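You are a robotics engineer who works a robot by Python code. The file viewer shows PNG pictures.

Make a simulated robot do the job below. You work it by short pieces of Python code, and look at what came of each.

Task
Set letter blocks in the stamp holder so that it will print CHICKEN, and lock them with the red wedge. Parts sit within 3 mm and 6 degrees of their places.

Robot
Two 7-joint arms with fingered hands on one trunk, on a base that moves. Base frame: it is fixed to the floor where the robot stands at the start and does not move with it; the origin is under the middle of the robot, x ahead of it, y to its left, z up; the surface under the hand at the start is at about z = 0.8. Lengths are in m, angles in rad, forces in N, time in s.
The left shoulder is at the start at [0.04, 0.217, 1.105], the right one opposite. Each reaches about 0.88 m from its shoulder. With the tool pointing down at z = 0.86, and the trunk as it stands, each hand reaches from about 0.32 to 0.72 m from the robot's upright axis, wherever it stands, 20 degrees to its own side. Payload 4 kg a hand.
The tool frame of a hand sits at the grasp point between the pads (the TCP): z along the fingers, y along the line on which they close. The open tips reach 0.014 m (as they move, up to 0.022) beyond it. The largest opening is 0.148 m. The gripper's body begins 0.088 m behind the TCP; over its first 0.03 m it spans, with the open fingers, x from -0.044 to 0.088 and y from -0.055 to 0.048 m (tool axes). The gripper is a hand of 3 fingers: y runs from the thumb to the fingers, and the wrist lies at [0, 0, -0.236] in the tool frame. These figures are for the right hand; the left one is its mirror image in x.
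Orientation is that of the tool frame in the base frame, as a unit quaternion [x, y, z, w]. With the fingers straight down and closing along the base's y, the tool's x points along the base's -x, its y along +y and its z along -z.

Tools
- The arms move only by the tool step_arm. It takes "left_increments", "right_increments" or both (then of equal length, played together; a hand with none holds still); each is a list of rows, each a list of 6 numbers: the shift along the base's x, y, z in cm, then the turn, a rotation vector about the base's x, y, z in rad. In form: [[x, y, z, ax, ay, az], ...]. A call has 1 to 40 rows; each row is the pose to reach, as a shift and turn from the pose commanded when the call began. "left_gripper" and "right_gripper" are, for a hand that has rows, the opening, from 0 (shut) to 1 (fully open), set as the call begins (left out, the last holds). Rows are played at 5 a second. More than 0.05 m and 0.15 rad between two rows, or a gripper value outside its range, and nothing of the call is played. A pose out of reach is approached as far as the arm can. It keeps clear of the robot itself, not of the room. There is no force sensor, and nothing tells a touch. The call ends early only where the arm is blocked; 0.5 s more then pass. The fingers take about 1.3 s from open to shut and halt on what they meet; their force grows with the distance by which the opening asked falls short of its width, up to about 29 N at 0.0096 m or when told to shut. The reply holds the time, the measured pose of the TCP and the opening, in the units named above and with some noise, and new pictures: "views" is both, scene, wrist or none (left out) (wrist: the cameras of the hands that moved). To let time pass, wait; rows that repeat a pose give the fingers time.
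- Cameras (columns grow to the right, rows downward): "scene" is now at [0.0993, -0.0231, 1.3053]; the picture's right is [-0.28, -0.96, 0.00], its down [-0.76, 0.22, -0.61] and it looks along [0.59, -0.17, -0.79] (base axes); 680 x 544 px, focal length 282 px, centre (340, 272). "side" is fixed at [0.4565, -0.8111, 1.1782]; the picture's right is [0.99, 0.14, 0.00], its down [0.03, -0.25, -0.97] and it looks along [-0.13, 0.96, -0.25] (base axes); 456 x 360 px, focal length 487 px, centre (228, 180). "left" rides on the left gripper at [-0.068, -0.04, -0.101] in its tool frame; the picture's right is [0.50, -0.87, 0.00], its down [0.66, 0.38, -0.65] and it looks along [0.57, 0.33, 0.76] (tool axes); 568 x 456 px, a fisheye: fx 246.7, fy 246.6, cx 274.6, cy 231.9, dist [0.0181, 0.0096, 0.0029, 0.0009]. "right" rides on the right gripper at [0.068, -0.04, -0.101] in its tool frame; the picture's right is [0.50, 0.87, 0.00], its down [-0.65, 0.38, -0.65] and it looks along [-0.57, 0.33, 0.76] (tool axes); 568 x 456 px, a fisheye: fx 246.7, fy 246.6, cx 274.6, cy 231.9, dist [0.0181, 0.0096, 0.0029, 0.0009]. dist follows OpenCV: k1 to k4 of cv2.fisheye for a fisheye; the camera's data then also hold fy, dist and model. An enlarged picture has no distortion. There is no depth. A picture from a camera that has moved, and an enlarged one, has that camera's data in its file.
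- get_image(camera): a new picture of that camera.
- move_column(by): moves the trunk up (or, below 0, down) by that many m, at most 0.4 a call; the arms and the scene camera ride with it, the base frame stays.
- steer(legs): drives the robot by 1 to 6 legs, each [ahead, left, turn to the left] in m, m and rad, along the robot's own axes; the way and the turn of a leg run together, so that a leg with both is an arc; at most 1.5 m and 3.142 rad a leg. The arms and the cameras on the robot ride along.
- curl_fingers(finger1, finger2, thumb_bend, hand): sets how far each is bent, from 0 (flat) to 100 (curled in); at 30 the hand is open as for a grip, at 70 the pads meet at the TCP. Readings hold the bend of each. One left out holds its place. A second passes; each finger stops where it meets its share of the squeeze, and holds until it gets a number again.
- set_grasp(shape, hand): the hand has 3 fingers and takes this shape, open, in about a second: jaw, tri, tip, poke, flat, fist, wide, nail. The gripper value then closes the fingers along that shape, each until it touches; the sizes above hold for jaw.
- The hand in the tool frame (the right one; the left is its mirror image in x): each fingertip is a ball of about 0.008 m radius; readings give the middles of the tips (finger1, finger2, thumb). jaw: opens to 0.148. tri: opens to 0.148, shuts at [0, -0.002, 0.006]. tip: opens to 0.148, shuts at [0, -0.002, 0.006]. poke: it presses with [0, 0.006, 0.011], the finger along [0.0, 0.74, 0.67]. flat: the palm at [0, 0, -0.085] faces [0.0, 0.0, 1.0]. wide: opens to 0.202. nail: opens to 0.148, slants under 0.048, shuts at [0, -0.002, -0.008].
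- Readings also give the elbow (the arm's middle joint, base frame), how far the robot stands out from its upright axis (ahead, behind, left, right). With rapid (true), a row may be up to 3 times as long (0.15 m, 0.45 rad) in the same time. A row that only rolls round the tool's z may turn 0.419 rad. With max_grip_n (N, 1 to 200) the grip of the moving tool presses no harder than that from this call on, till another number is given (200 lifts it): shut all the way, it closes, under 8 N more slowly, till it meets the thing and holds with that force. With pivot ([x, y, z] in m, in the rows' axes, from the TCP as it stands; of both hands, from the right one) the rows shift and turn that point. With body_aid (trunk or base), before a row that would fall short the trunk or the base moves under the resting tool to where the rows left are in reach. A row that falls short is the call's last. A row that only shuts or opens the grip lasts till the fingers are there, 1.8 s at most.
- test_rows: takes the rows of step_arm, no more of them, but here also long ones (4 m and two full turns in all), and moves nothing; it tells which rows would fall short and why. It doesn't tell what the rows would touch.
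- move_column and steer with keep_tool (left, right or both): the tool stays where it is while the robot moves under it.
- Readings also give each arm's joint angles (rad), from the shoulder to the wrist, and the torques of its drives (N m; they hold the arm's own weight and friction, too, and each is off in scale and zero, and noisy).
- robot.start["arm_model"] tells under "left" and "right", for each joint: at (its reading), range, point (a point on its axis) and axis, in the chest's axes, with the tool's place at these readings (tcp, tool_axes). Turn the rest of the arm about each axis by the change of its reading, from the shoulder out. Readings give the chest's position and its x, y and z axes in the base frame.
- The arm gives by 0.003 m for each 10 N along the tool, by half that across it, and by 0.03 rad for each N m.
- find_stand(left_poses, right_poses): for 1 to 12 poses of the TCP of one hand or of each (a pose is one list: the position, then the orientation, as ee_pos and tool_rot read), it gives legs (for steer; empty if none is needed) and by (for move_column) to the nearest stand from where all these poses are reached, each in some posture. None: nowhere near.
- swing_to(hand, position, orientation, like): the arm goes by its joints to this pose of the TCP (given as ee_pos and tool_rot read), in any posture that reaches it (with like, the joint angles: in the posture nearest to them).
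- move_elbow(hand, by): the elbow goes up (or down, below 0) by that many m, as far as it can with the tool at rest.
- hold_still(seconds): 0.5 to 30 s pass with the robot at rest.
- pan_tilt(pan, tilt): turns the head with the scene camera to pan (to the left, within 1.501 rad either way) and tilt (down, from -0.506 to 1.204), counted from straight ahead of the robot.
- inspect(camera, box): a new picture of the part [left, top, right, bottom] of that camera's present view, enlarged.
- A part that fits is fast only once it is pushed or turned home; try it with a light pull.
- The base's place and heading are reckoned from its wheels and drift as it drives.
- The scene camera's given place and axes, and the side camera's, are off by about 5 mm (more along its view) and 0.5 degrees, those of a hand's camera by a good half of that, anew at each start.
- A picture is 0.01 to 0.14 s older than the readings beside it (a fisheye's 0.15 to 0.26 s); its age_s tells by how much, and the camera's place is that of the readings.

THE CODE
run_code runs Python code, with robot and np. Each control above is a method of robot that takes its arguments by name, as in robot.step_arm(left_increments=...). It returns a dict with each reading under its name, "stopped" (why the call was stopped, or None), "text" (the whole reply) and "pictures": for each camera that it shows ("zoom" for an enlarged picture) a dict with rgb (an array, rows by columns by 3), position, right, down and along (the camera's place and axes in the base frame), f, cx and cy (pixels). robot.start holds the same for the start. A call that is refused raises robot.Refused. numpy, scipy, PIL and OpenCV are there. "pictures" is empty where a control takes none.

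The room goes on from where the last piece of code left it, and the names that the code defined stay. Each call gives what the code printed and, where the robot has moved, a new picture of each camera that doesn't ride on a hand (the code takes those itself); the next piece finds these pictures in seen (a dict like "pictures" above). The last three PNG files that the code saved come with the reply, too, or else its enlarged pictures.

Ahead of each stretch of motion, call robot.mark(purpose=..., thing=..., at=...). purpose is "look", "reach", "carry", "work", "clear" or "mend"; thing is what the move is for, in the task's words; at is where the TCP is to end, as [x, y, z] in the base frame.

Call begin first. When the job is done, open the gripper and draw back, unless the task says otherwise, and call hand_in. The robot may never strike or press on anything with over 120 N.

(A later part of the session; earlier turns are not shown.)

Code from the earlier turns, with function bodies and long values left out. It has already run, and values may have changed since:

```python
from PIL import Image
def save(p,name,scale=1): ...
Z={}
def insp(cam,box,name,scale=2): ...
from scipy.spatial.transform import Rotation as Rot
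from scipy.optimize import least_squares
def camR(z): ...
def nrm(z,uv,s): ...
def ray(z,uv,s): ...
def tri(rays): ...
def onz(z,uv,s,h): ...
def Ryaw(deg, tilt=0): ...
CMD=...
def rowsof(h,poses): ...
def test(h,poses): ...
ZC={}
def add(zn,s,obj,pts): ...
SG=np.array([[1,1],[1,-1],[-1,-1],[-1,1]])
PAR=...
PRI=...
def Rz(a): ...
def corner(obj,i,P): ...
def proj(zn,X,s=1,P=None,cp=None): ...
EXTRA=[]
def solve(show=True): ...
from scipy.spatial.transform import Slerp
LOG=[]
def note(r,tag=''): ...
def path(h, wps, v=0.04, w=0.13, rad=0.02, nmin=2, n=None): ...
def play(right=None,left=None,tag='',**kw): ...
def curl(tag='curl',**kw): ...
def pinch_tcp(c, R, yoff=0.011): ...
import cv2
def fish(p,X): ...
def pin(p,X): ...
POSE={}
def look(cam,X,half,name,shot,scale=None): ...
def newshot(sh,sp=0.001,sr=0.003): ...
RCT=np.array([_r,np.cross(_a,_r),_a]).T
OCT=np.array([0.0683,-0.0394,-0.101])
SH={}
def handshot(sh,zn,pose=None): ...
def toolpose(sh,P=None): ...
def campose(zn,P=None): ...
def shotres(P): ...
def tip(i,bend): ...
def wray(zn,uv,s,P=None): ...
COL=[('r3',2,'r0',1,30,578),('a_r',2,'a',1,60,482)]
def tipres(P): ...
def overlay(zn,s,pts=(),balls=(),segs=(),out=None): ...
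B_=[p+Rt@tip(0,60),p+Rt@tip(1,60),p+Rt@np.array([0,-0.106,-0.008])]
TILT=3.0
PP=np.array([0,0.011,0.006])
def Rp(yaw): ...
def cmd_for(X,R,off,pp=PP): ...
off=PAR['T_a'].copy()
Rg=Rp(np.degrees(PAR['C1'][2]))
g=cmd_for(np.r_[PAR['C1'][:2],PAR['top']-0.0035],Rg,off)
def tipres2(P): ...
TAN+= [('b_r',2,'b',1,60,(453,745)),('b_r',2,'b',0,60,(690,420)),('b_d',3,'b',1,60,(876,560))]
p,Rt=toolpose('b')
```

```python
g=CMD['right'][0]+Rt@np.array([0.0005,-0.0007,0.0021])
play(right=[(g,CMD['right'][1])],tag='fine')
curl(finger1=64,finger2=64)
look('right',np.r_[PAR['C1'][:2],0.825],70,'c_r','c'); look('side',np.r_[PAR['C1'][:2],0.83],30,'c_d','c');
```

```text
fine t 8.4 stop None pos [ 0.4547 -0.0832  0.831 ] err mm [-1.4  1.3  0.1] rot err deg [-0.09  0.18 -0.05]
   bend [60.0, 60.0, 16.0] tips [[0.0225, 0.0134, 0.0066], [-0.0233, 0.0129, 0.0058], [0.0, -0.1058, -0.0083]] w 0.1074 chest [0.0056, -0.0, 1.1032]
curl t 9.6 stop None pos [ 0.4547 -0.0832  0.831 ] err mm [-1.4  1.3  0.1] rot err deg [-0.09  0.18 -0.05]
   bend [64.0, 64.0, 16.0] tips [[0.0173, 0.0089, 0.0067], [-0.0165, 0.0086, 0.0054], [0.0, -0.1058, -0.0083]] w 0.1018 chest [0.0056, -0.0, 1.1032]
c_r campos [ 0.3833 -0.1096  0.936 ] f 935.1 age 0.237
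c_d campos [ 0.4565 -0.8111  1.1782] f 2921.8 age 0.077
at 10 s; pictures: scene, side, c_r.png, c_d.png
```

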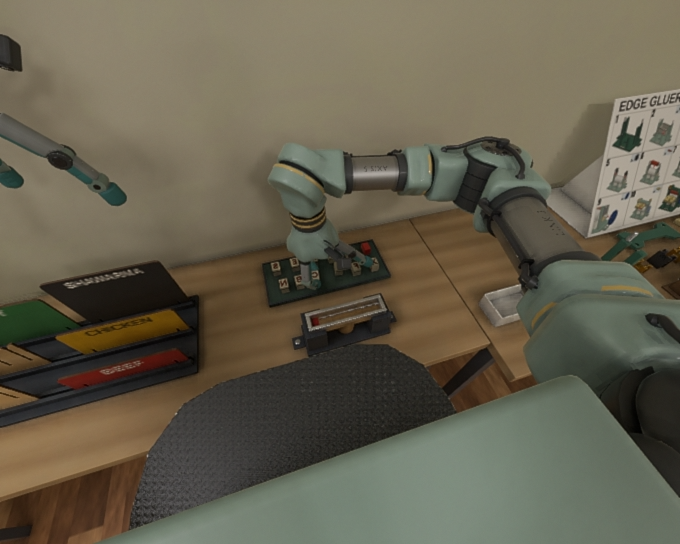

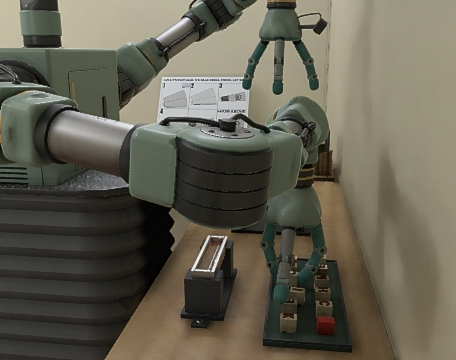

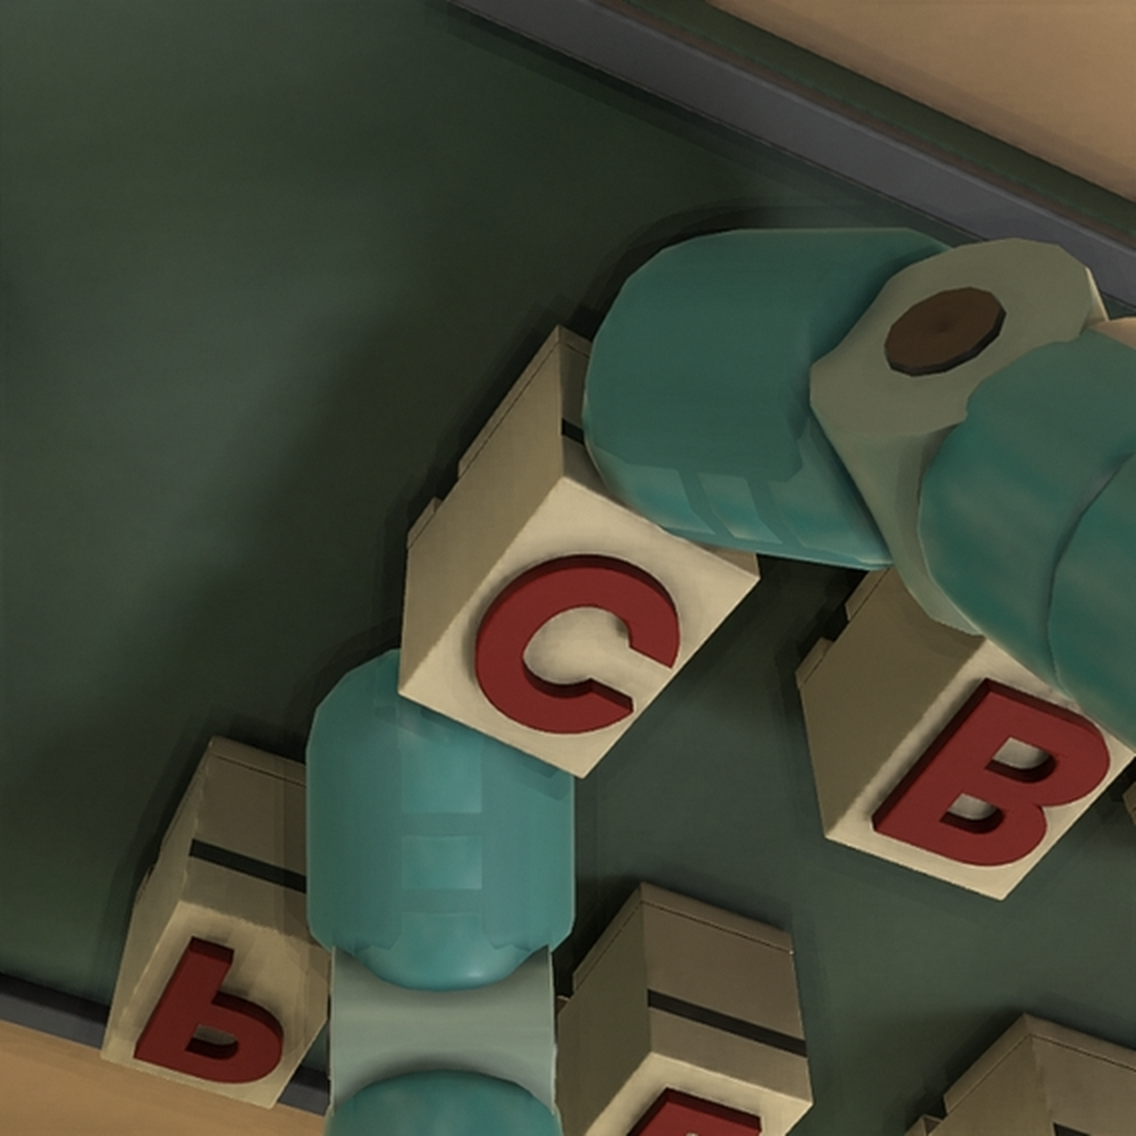

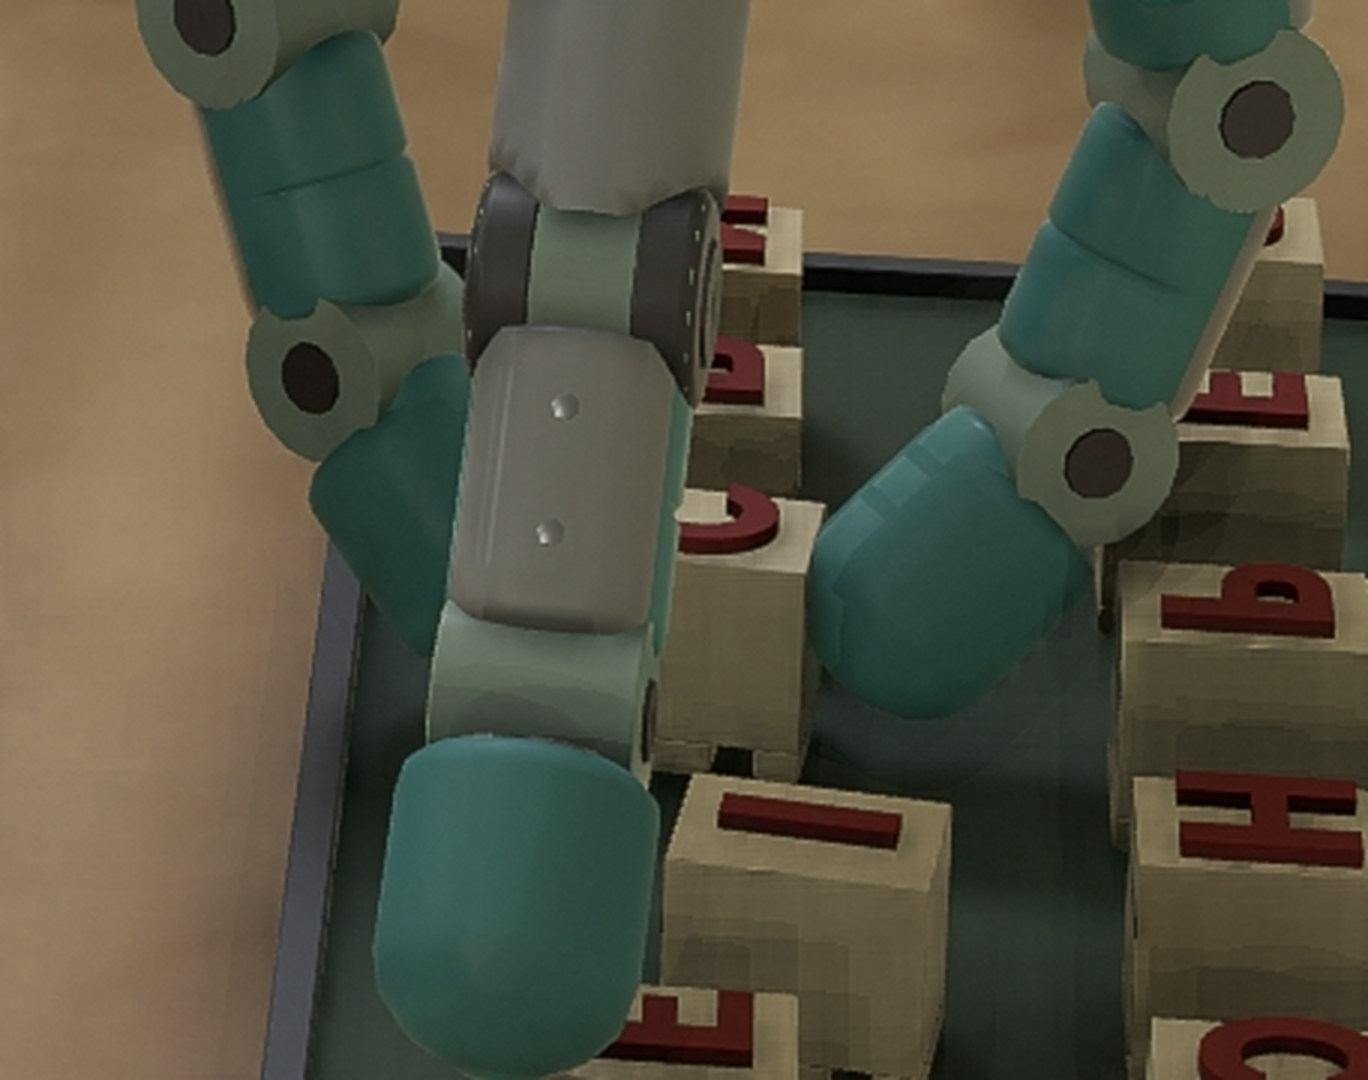

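```python
handshot('c','c_r')
add('c_r',2,'B',[(1002,900),(826,837),(989,631)][:2]); add('c_r',2,'P',[None,(102,1056),(183,897)]); add('c_r',2,'E',{2:(652,1052),3:(811,1105)})
def box_pts(dim=(0.022,0.016),h=0.0175):
    T=np.c_[SG*np.array(dim)/2,np.zeros(4)]; return np.r_[T,T-[0,0,h]]
def fitblock(obs,X0,yaw0=0,dim=(0.022,0.016),tiltprior=0.1,h=0.0175):
    B=box_pts(dim,h); cps={zn:campose(zn) for zn,_,_ in obs}
    def f(x):
        Rb=Rot.from_rotvec(x[3:]).as_matrix()@Rz(yaw0); o=[]
        for zn,s,pts in obs:
            for i,uv in pts.items(): o+=list((proj(zn,x[:3]+Rb@B[i],s,cp=cps[zn])-uv)/2)
        return np.r_[o,x[3:5]/tiltprior]
    r=least_squares(f,np.r_[X0,0,0,0],x_scale=0.001); sdv=np.sqrt(np.diag(np.linalg.pinv(r.jac.T@r.jac)))
    Rb=Rot.from_rotvec(r.x[3:])*Rot.from_rotvec([0,0,yaw0])
    print('block top',r.x[:3],'rot deg',np.degrees(Rb.as_rotvec()).round(1),'sd mm/deg',(sdv[:3]*1000).round(2),np.degrees(sdv[3:]).round(1),'res',(r.fun[:-2]*2).round(0))
    return r.x[:3],Rb
solve(['T_b','T_c'])
X,Rb=fitblock([('c_r',2,{0:(583,778),1:(398,692),2:(563,474),3:(760,577),5:(407,548),6:(560,343)}),('c_d',3,{0:(826,505),1:(806,572),5:(799,753)})],np.r_[PAR['C1'][:2],PAR['top']])
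p,Rt=toolpose('c'); print('in tool',Rt.T@(X-p)*1000)
B_=[p+Rt@tip(0,64),p+Rt@tip(1,64)]
overlay('c_r',2,balls=B_); overlay('c_d',3,balls=B_)
cb=tri([wray('b_r',(1072,324),2),wray('b_d',(269,325),3)]); cc=tri([wray('c_r',(945,331),2),wray('c_d',(311,377),3)])
pb,Rtb=toolpose('b'); print(Rtb.T@(cb[0]-pb),Rt.T@(cc[0]-p),cb[1],cc[1])
```

```text
rms px 1.29 worst [('r1', 'I', 2, array([3., 5.])), ('a_r', 'E', 2, array([6., 2.])), ('r1', 'H', 2, array([-1.,  5.])), ('r1', 'C2', 2, array([-1.,  4.]))]
T_b [-0.0006  0.0008  0.0009 -0.0018  0.0041 -0.0015] +- [0.0004 0.0004 0.0004 0.0013 0.0013 0.0012]
T_c [-0.0008  0.0001  0.0003 -0.0015  0.0041 -0.0012] +- [0.0004 0.0004 0.0004 0.0013 0.0013 0.0012]
block top [ 0.4559 -0.0746  0.8294] rot deg [-0.8 -0.3 -6.8] sd mm/deg [0.08 0.08 0.12] [0.4 0.3 0.3] res [ 1.  3. -2.  2.  0.  1.  3.  1. -0.  2. -2. -3. -1. -2. -2.  4. -1.  4.]
in tool [0.5107 9.8325 1.2724]
[ 0.0413  0.0143 -0.0086] [ 0.0359  0.0105 -0.0087] [np.float64(3.523414492133896e-05), np.float64(3.5234144921377756e-05)] [np.float64(0.000154162095941206), np.float64(0.00015416209594118838)]
at 10 s; pictures: c_r_o.png, c_d_o.png
```

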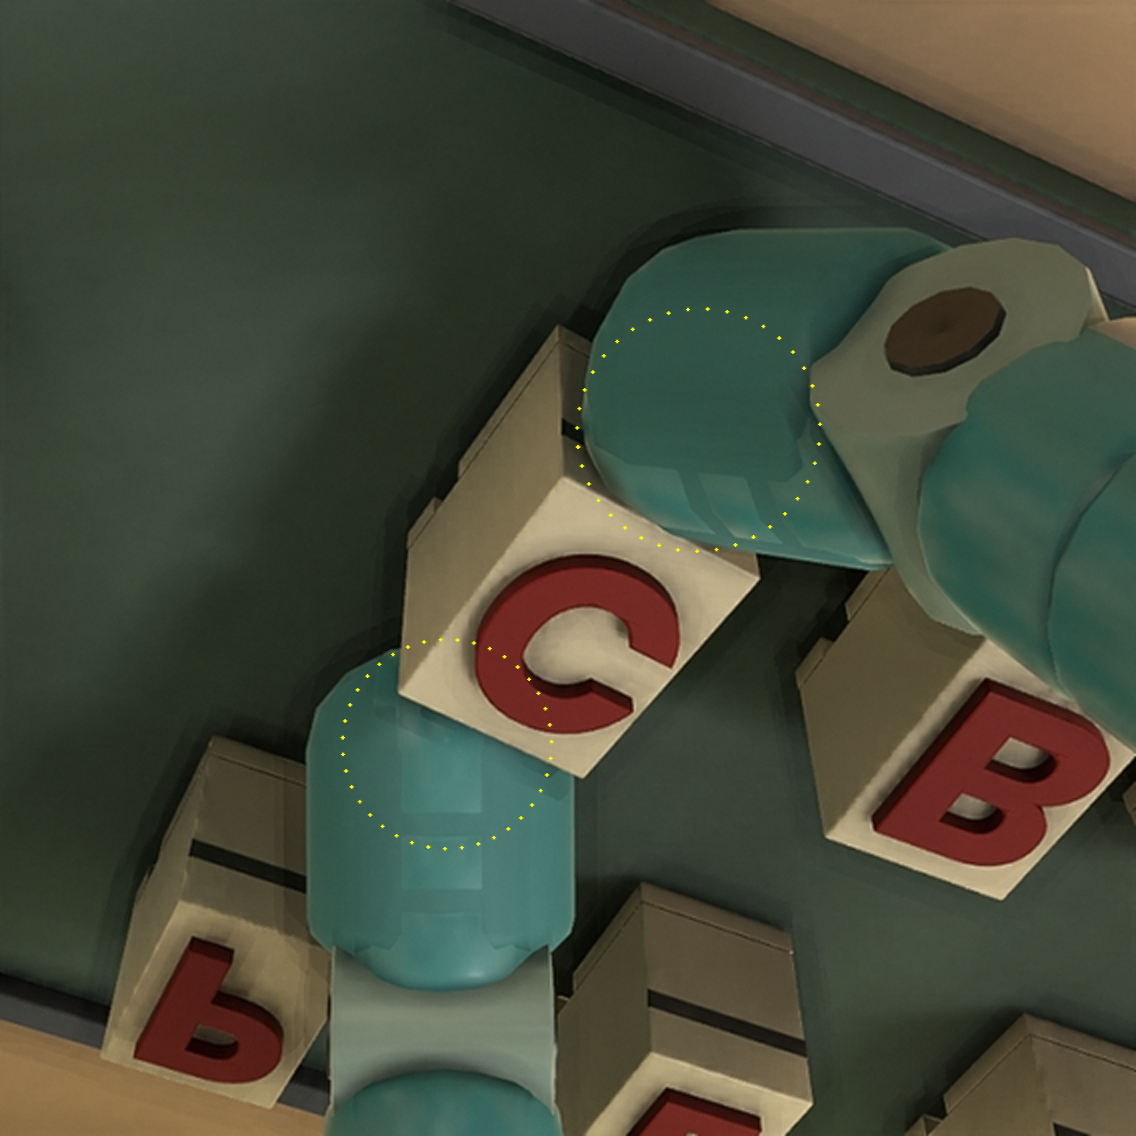

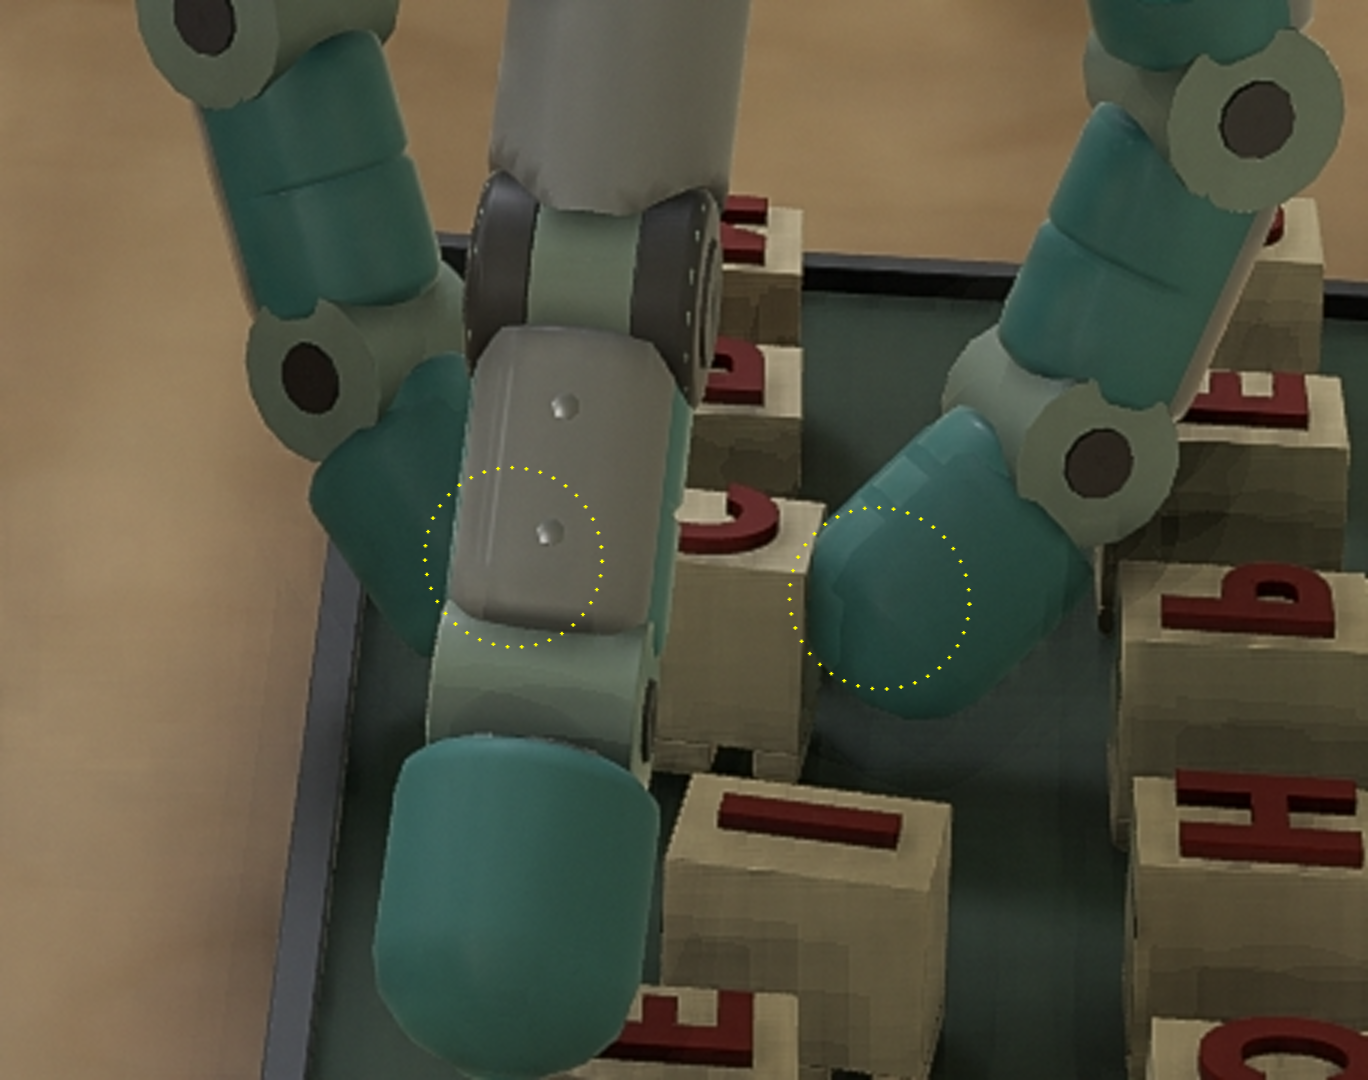

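```python
HELD=dict(t=Rt.T@(X-p))
Rh=Rp(0); tgt=np.array([0.3296,-0.1588,0.8715+0.020+0.006])
g=cmd_for(tgt,Rh,PAR['off'],HELD['t']); print(g)
robot.mark(purpose='carry',thing='letter block C',at=list(map(float,g-[0,0,0.013])))
c0=CMD['right'][0]
pr=path('right',[(c0+[0,0,0.035],CMD['right'][1]),([0.39,-0.13,0.917],Rh),(g+[0.005,0,0.016],Rh),(g,Rh)],v=0.025,rad=0.02)
print(len(pr)); play(right=pr,tag='hover1')
look('right',tgt-[0,0,0.012],80,'d_r','d'); look('side',tgt-[0,0,0.015],30,'d_d','d'); look('scene',tgt-[0,0,0.015],25,'d_s','cd');
```

```text
[ 0.3309 -0.1689  0.8992]
12
hover1 t 12.4 stop None pos [ 0.3293 -0.169   0.9006] err mm [-1.6 -0.1  1.4] rot err deg [ 0.14 -0.12 -0.11]
   bend [64.0, 64.0, 16.0] tips [[0.0173, 0.0089, 0.0067], [-0.0165, 0.0086, 0.0054], [0.0, -0.1058, -0.0083]] w 0.1018 chest [0.0052, -0.0005, 1.1032]
d_r campos [ 0.2599 -0.2024  1.0031] f 799.3 age 0.238
d_d campos [ 0.4565 -0.8111  1.1782] f 2921.8 age 0.078
d_s campos [ 0.0996 -0.0218  1.3051] f 3048.2 age 0.026
at 12 s; pictures: scene, side, d_r.png, d_d.png, d_s.png
```

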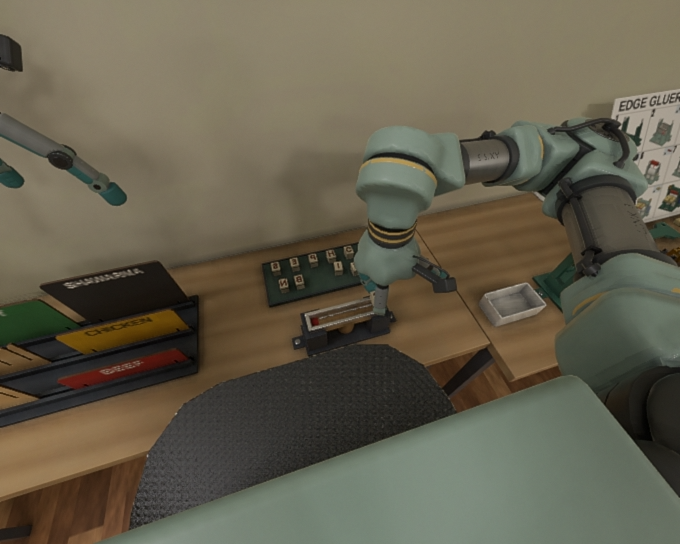

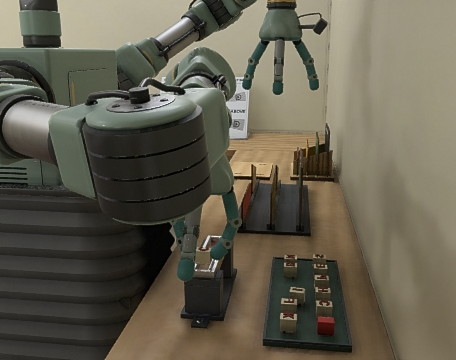

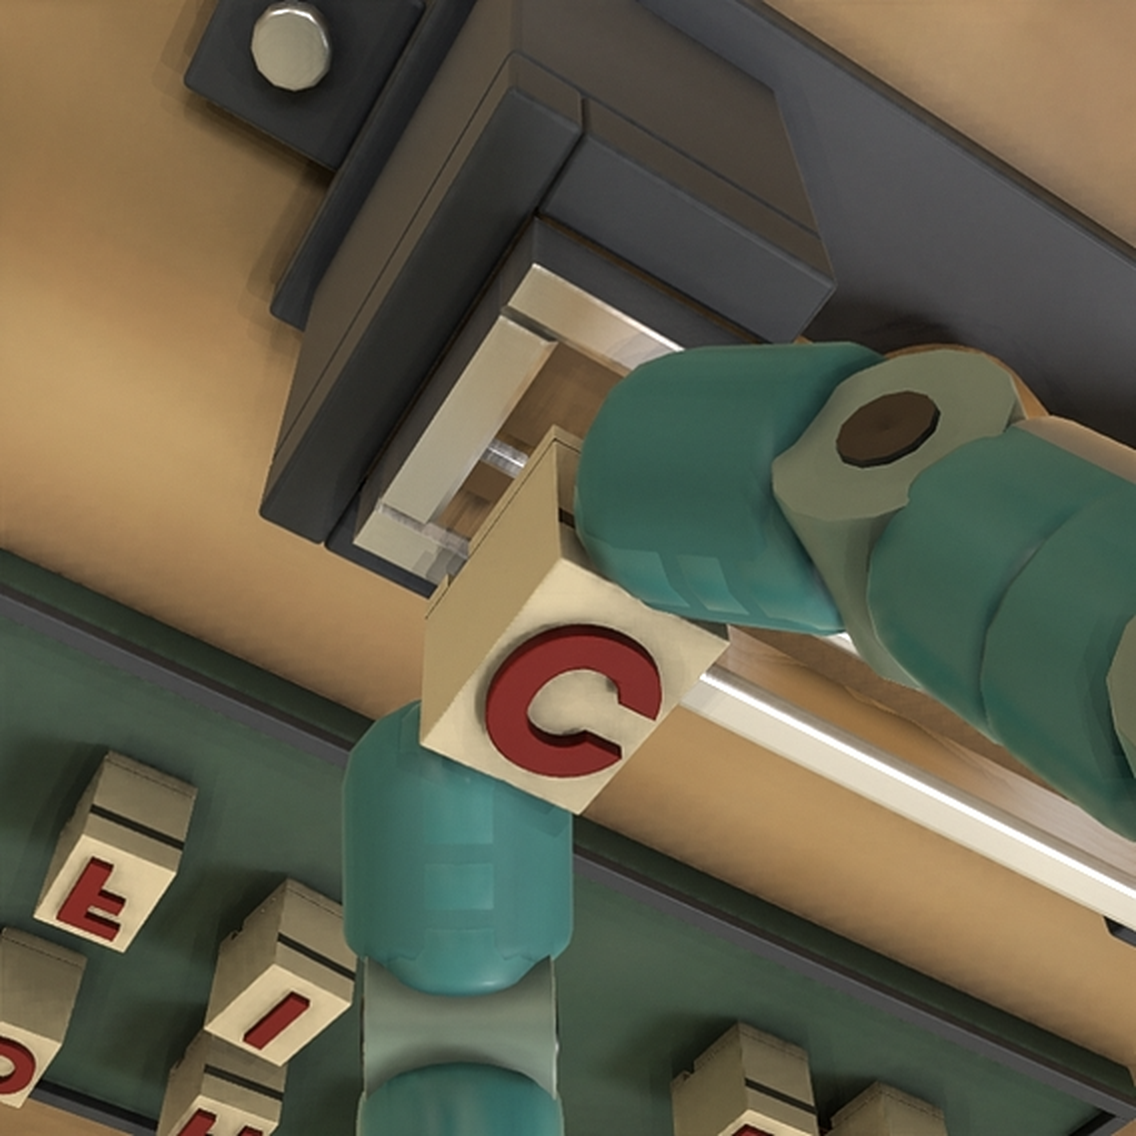

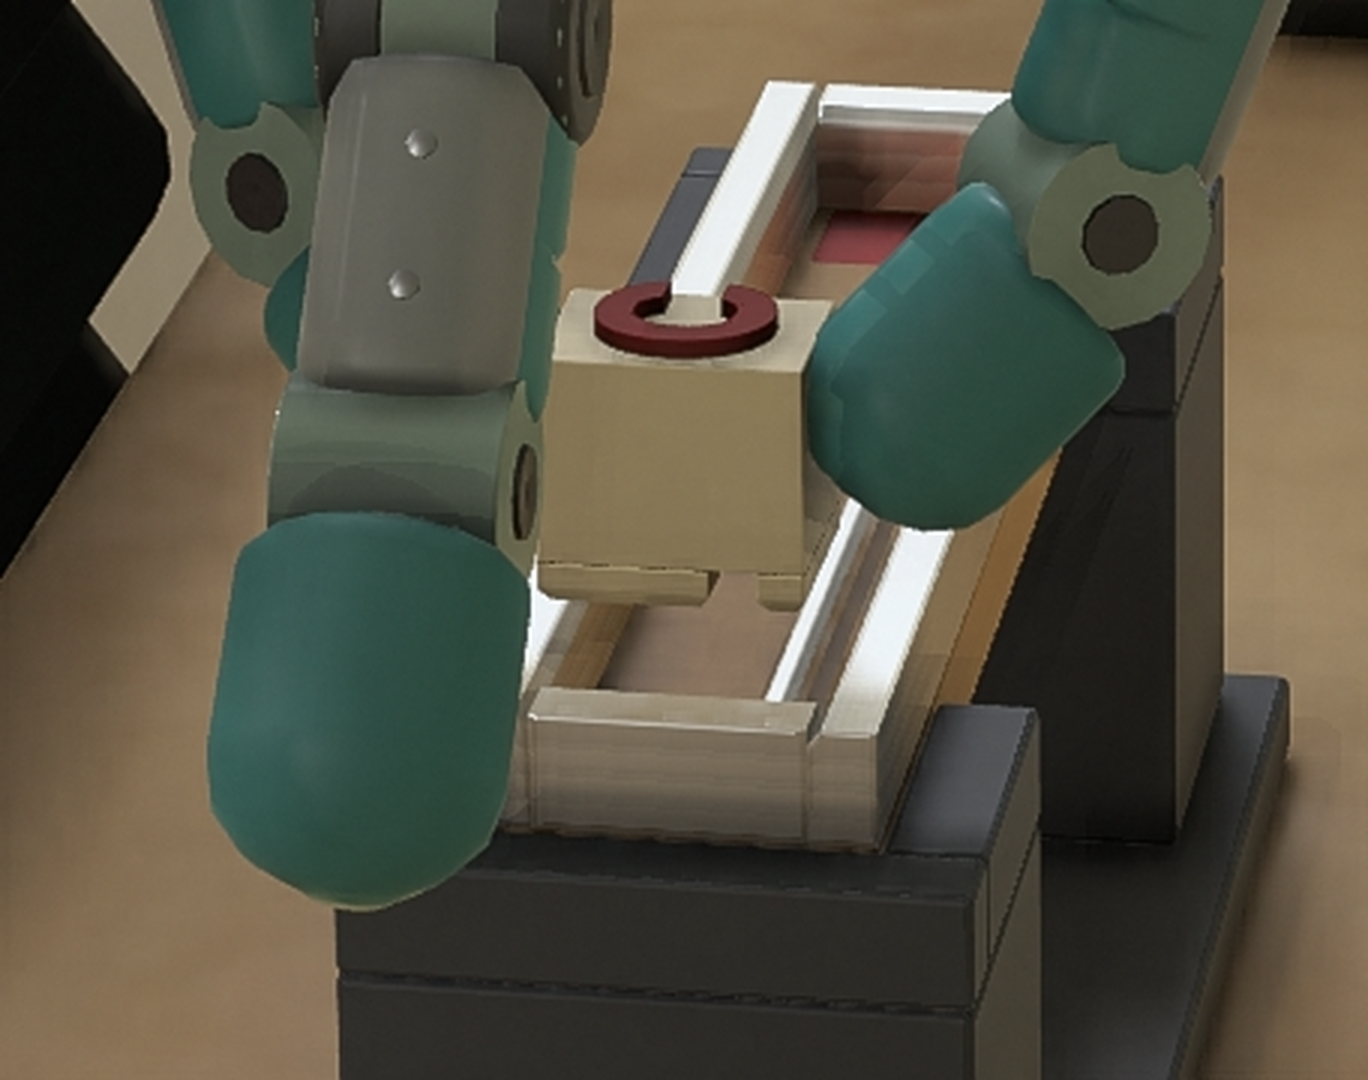

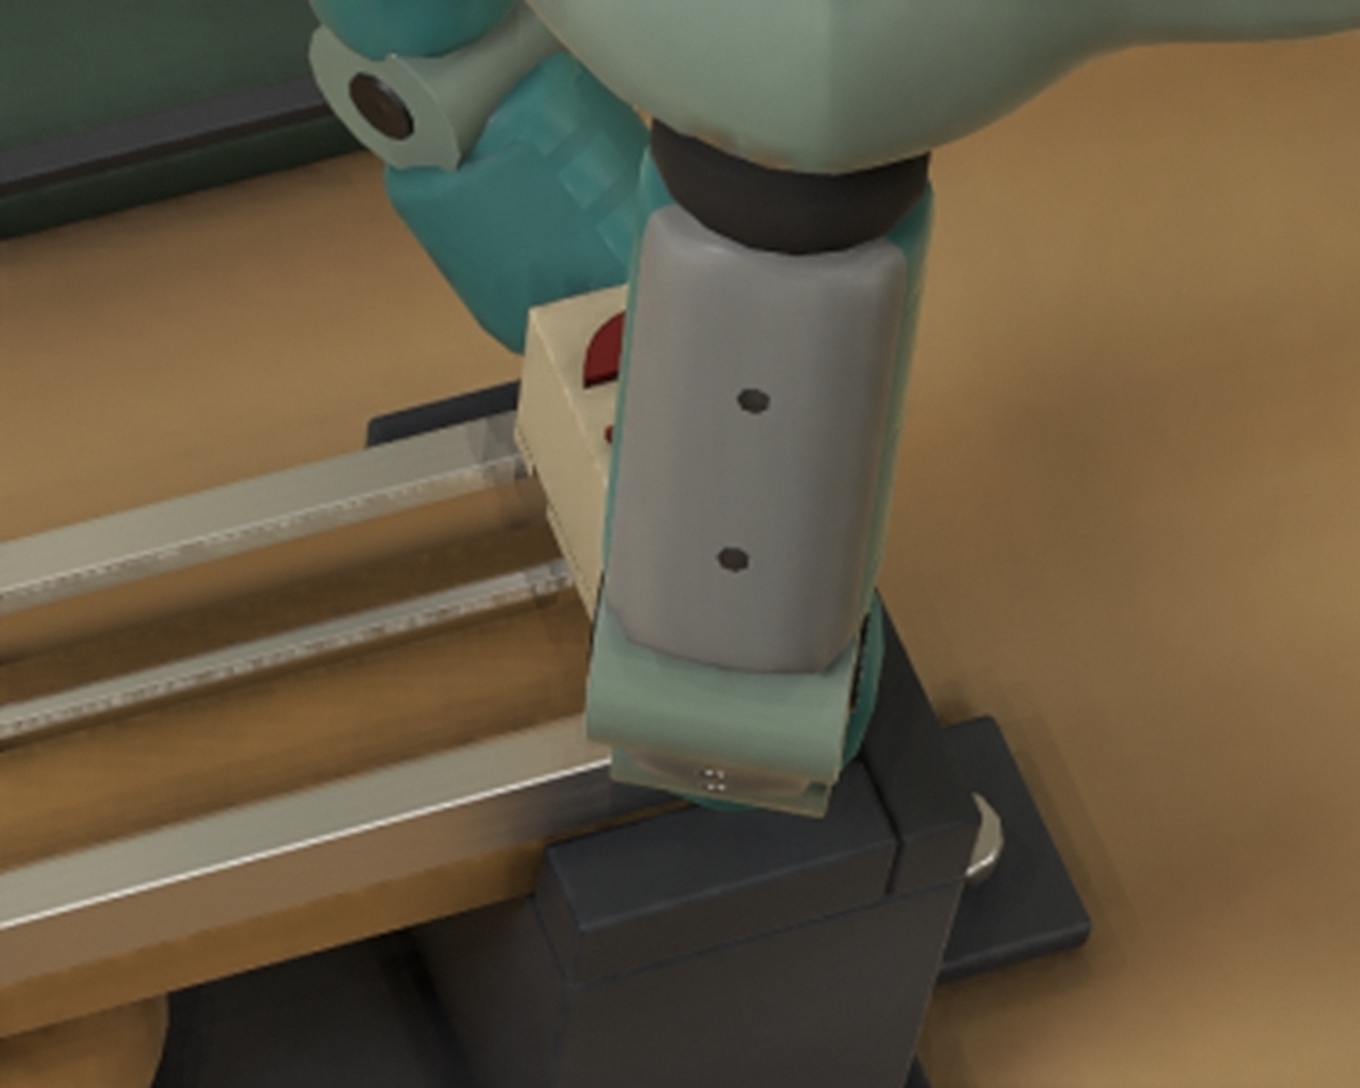

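```python
handshot('d','d_r')
add('d_r',2,'hold',{2:(534,264),1:(354,541)}); add('d_r',2,'F',[(123,952),(34,915)]); add('d_r',2,'I',[(281,1065),(205,1027),(276,963),(351,1003)])
solve(['hold','hdim','top','T_d','m_right','off'])
X,Rb=fitblock([('d_r',2,{0:(578,814),1:(419,744),2:(561,558),3:(729,644),5:(426,619),6:(556,440)}),('d_d',3,{0:(831,301),1:(801,372),3:(571,290),5:(804,573),6:(539,563)})],tgt)
p,Rt=toolpose('d'); print('in tool',Rt.T@(X-p)*1000)
def onplane(zn,uv,s,axis,val):
    o,d=wray(zn,uv,s); return o+d*(val-o[axis])/d[axis]
hz=PAR['hold'][2]; hc=PAR['hold'][:3]
print('block foot',onplane('d_d',(790,610),3,1,X[1]-0.0075)-X, onplane('d_d',(804,573),3,1,X[1]-0.008)-X)
print('end wall top inner edge',(onplane('d_r',(550,344),2,2,hz)-hc)*1000,(onplane('d_r',(425,523),2,2,hz)-hc)*1000)
print('inner walls at end face',[(onplane('h3',uv,3,1,hc[1]-PAR['hdim'][1]/2)-hc)*1000 for uv in [(459,800),(736,810),(392,845),(802,862)]])
print('far end inner bottom',[(onplane('h3',uv,3,1,hc[1]+PAR['hdim'][1]/2-0.0057)-hc)*1000 for uv in [(746,226),(940,236),(748,137),(750,121)]])
print('red patch',(tri([wray('h1',(731,334),2),wray('r2',(694,843),2)])[0]-hc)*1000)
print('left end wall inner top',(onplane('h1',(484,292),2,2,hz)-hc)*1000,(onplane('h1',(562,597),2,2,hz)-hc)*1000,(onplane('h1',(581,604),2,2,hz-0.0015)-hc)*1000)
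```

```text
rms px 1.28 worst [('a_r', 'E', 2, array([6., 2.])), ('r1', 'I', 2, array([3., 5.])), ('r1', 'H', 2, array([-1.,  5.])), ('r1', 'C2', 2, array([-1.,  4.]))]
top [0.8281] +- [0.0007]
hold [ 0.329  -0.1037  0.8711  0.0007] +- [0.0005 0.0005 0.0007 0.002 ]
hdim [0.0341 0.1403] +- [0.0001 0.0003]
m_right [-0.0009 -0.0027  0.0016 -0.0013  0.0005 -0.0006] +- [0.0003 0.0003 0.0007 0.0014 0.0014 0.0018]
off [-0.0009  0.0004  0.0001 -0.0003  0.0021 -0.0012] +- [0.0005 0.0004 0.0005 0.0014 0.0015 0.0014]
T_d [-0.0004  0.0007  0.0039  0.001  -0.0032 -0.0026] +- [0.0004 0.0003 0.0006 0.0014 0.0014 0.0011]
block top [ 0.3296 -0.1592  0.9002] rot deg [-2.6  0.4  0. ] sd mm/deg [0.06 0.09 0.08] [0.4 0.3 0.3] res [  3. -19.   2. -18.  -0. -17.   2. -20.   0. -20.  -3. -20.  22. -12.  18. -15.  18. -17.  14. -10.  11. -17.]
in tool [0.928  9.2288 2.4271]
block foot [ 0.0083 -0.0075 -0.022 ] [ 0.0095 -0.008  -0.0185]
end wall top inner edge [-11.1697 -64.9745   0.    ] [ 11.3718 -65.2755   0.    ]
inner walls at end face [array([-11.233 , -70.1579,  -5.908 ]), array([ 11.4614, -70.1579,  -5.3371]), array([-16.8495, -70.1579, -10.2331]), array([ 16.7916, -70.1579,  -9.5514])]
far end inner bottom [array([-11.385 ,  64.4579, -10.3889]), array([  7.3656,  64.4579, -10.4125]), array([-11.079 ,  64.4579,  -1.2988]), array([-10.8656,  64.4579,   0.338 ])]
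red patch [ 9.4124 49.934  -9.65  ]
left end wall inner top [11.4654 65.0354  0.    ] [-11.0137  65.1588   0.    ] [-11.0543  64.0704  -1.5   ]
at 12 s; pictures: none, as the robot has not moved
```

```python
look('right',tgt-[0,0,0.012],80,'e_r','e'); look('side',tgt-[0,0,0.015],30,'e_d','e');
print(np.abs(Z['e_r']['rgb'].astype(int)-Z['d_r']['rgb']).mean(),np.abs(Z['e_d']['rgb'].astype(int)-Z['d_d']['rgb']).mean())
import os; os.remove('e_r.png'); os.remove('e_d.png')
X1,Rb1=fitblock([('d_r',2,{0:(578,814),1:(419,744),2:(561,558),3:(729,644),5:(426,619),6:(556,440)})],tgt)
p,Rt=toolpose('d'); print('in tool',Rt.T@(X1-p)*1000, np.degrees((Rot.from_matrix(Rt).inv()*Rb1*Rp(0)).as_rotvec()))
for i,uv in {0:(831,301),1:(801,372),3:(571,290),5:(804,573),6:(539,563)}.items():
    print(i,onplane('d_d',uv,3,1,(X1+Rb1.apply(box_pts()[i]))[1])-(X1+Rb1.apply(box_pts()[i])))
```

```text
e_r campos [ 0.2599 -0.2024  1.0031] f 799.3 age 0.238
e_d campos [ 0.4565 -0.8111  1.1782] f 2921.8 age 0.078
2.968638414997024 0.8001746263807668
block top [ 0.3308 -0.1585  0.9009] rot deg [-1.4 -0.5 -0.6] sd mm/deg [0.37 0.25 0.59] [0.5 0.5 0.4] res [ 0.  1.  0. -1. -0.  0.  1.  0.  0. -1. -1.  1.]
in tool [-0.2865  9.8132  1.7093] [ 1.5013 -0.308   0.4256]
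0 [-0.0032  0.     -0.0024]
1 [-0.0027  0.     -0.0023]
3 [-0.003   0.     -0.0025]
5 [-0.0028  0.     -0.002 ]
6 [-0.0026  0.     -0.0024]
at 12 s; pictures: 058_zoom.png, 060_zoom.png
```

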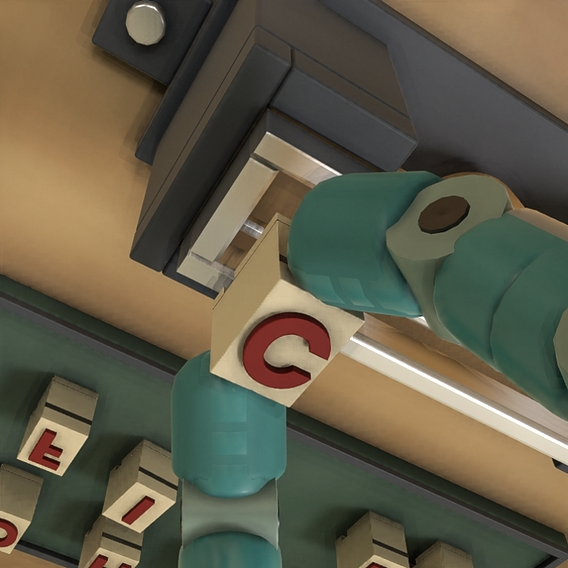

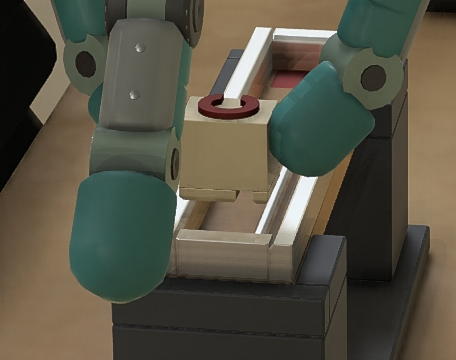

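```python
SH['d']['moving']=True; SH['b']['moving']=True; SH['a']['moving']=True
def shotres(P):
    out=[]
    for sh,s in SH.items():
        if 'T_'+sh not in P: continue
        k=(6 if sh=='d' else 2) if s.get('moving') else 1
        for m in s['meas']: out.append((P['T_'+sh]-m)/np.array([.0008]*3+[.002]*3)/k)
        out.append((P['T_'+sh]-P['off'])/np.array([.001]*3+[.003]*3)/k)
    return np.concatenate(out)
EXTRA[0]=shotres
solve(['hold','hdim','top','T_d','m_right','off'])
X,Rb=fitblock([('d_s',2,{0:(531,307),4:(517,432)}),('d_d',3,{0:(831,301),1:(801,372),3:(571,290),5:(804,573),6:(539,563)})],tgt)
print('rel holder',(X-PAR['hold'][:3])*1000)
def soft(poses,k=1):
    # split the last step so that the hand lands gently
    pa=poses[-2] if len(poses)>1 else CMD['right']; pb=poses[-1]
    out=list(poses[:-1])
    for f in ([0.9,1.0] if k==1 else [0.85,0.98,1.0]):
        out.append((pa[0]+(pb[0]-pa[0])*f,Slerp([0,1],Rot.concatenate([pa[1],pb[1]]))(f)))
    return out
hc=PAR['hold'][:3]
want=hc+[0,-0.0642+0.008+0.0012,0.020+0.002]
d=want-X; print(d)
g=CMD['right'][0]+d
play(right=soft([(CMD['right'][0]+d*[0.8,0.8,0.5],Rh),(g,Rh)]),tag='rim1')
look('right',want-[0,0,0.012],80,'e_r','e'); look('side',want-[0,0,0.012],30,'e_d','e'); look('scene',want-[0,0,0.012],25,'e_s','ce');
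```

```text
rms px 1.27 worst [('r1', 'I', 2, array([4., 5.])), ('a_r', 'E', 2, array([6., 2.])), ('r1', 'H', 2, array([-1.,  5.])), ('r1', 'C2', 2, array([-1.,  4.]))]
top [0.8289] +- [0.0008]
hold [ 0.3293 -0.1031  0.8718  0.0001] +- [0.0006 0.0006 0.0008 0.0021]
hdim [0.034  0.1401] +- [0.0001 0.0004]
m_right [-0.0011 -0.0025  0.0018 -0.0004  0.0015 -0.0001] +- [0.0003 0.0004 0.0007 0.0016 0.0015 0.0019]
off [-0.0007  0.0006  0.0002 -0.0002  0.0026 -0.0009] +- [0.0007 0.0007 0.0007 0.0019 0.0019 0.0018]
T_d [-0.0005  0.0012  0.0052  0.0004 -0.0031 -0.0034] +- [0.0006 0.0006 0.0012 0.0052 0.0041 0.0024]
block top [ 0.3284 -0.1589  0.8996] rot deg [-1.7  0.1  1.4] sd mm/deg [0.09 0.16 0.1 ] [0.5 0.3 0.5] res [-2.  2. -1. -6.  2. -1.  2. -0. -4. -2.  0.  4. -4.  1.]
rel holder [ -0.8968 -55.7908  27.8587]
[ 0.0009  0.0008 -0.0059]
rim1 t 13.4 stop None pos [ 0.331  -0.1672  0.8952] err mm [-0.8  1.   1.9] rot err deg [ 0.14 -0.12 -0.11]
   bend [64.0, 64.0, 16.0] tips [[0.0173, 0.0089, 0.0067], [-0.0165, 0.0086, 0.0054], [0.0, -0.1058, -0.0083]] w 0.1018 chest [0.0051, -0.0005, 1.1032]
e_r campos [ 0.2609 -0.2015  0.9972] f 798.8 age 0.256
e_d campos [ 0.4565 -0.8111  1.1782] f 2921.8 age 0.095
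e_s campos [ 0.0994 -0.0218  1.3051] f 3072.6 age 0.043
at 13 s; pictures: scene, side, e_r.png, e_d.png, e_s.png
```

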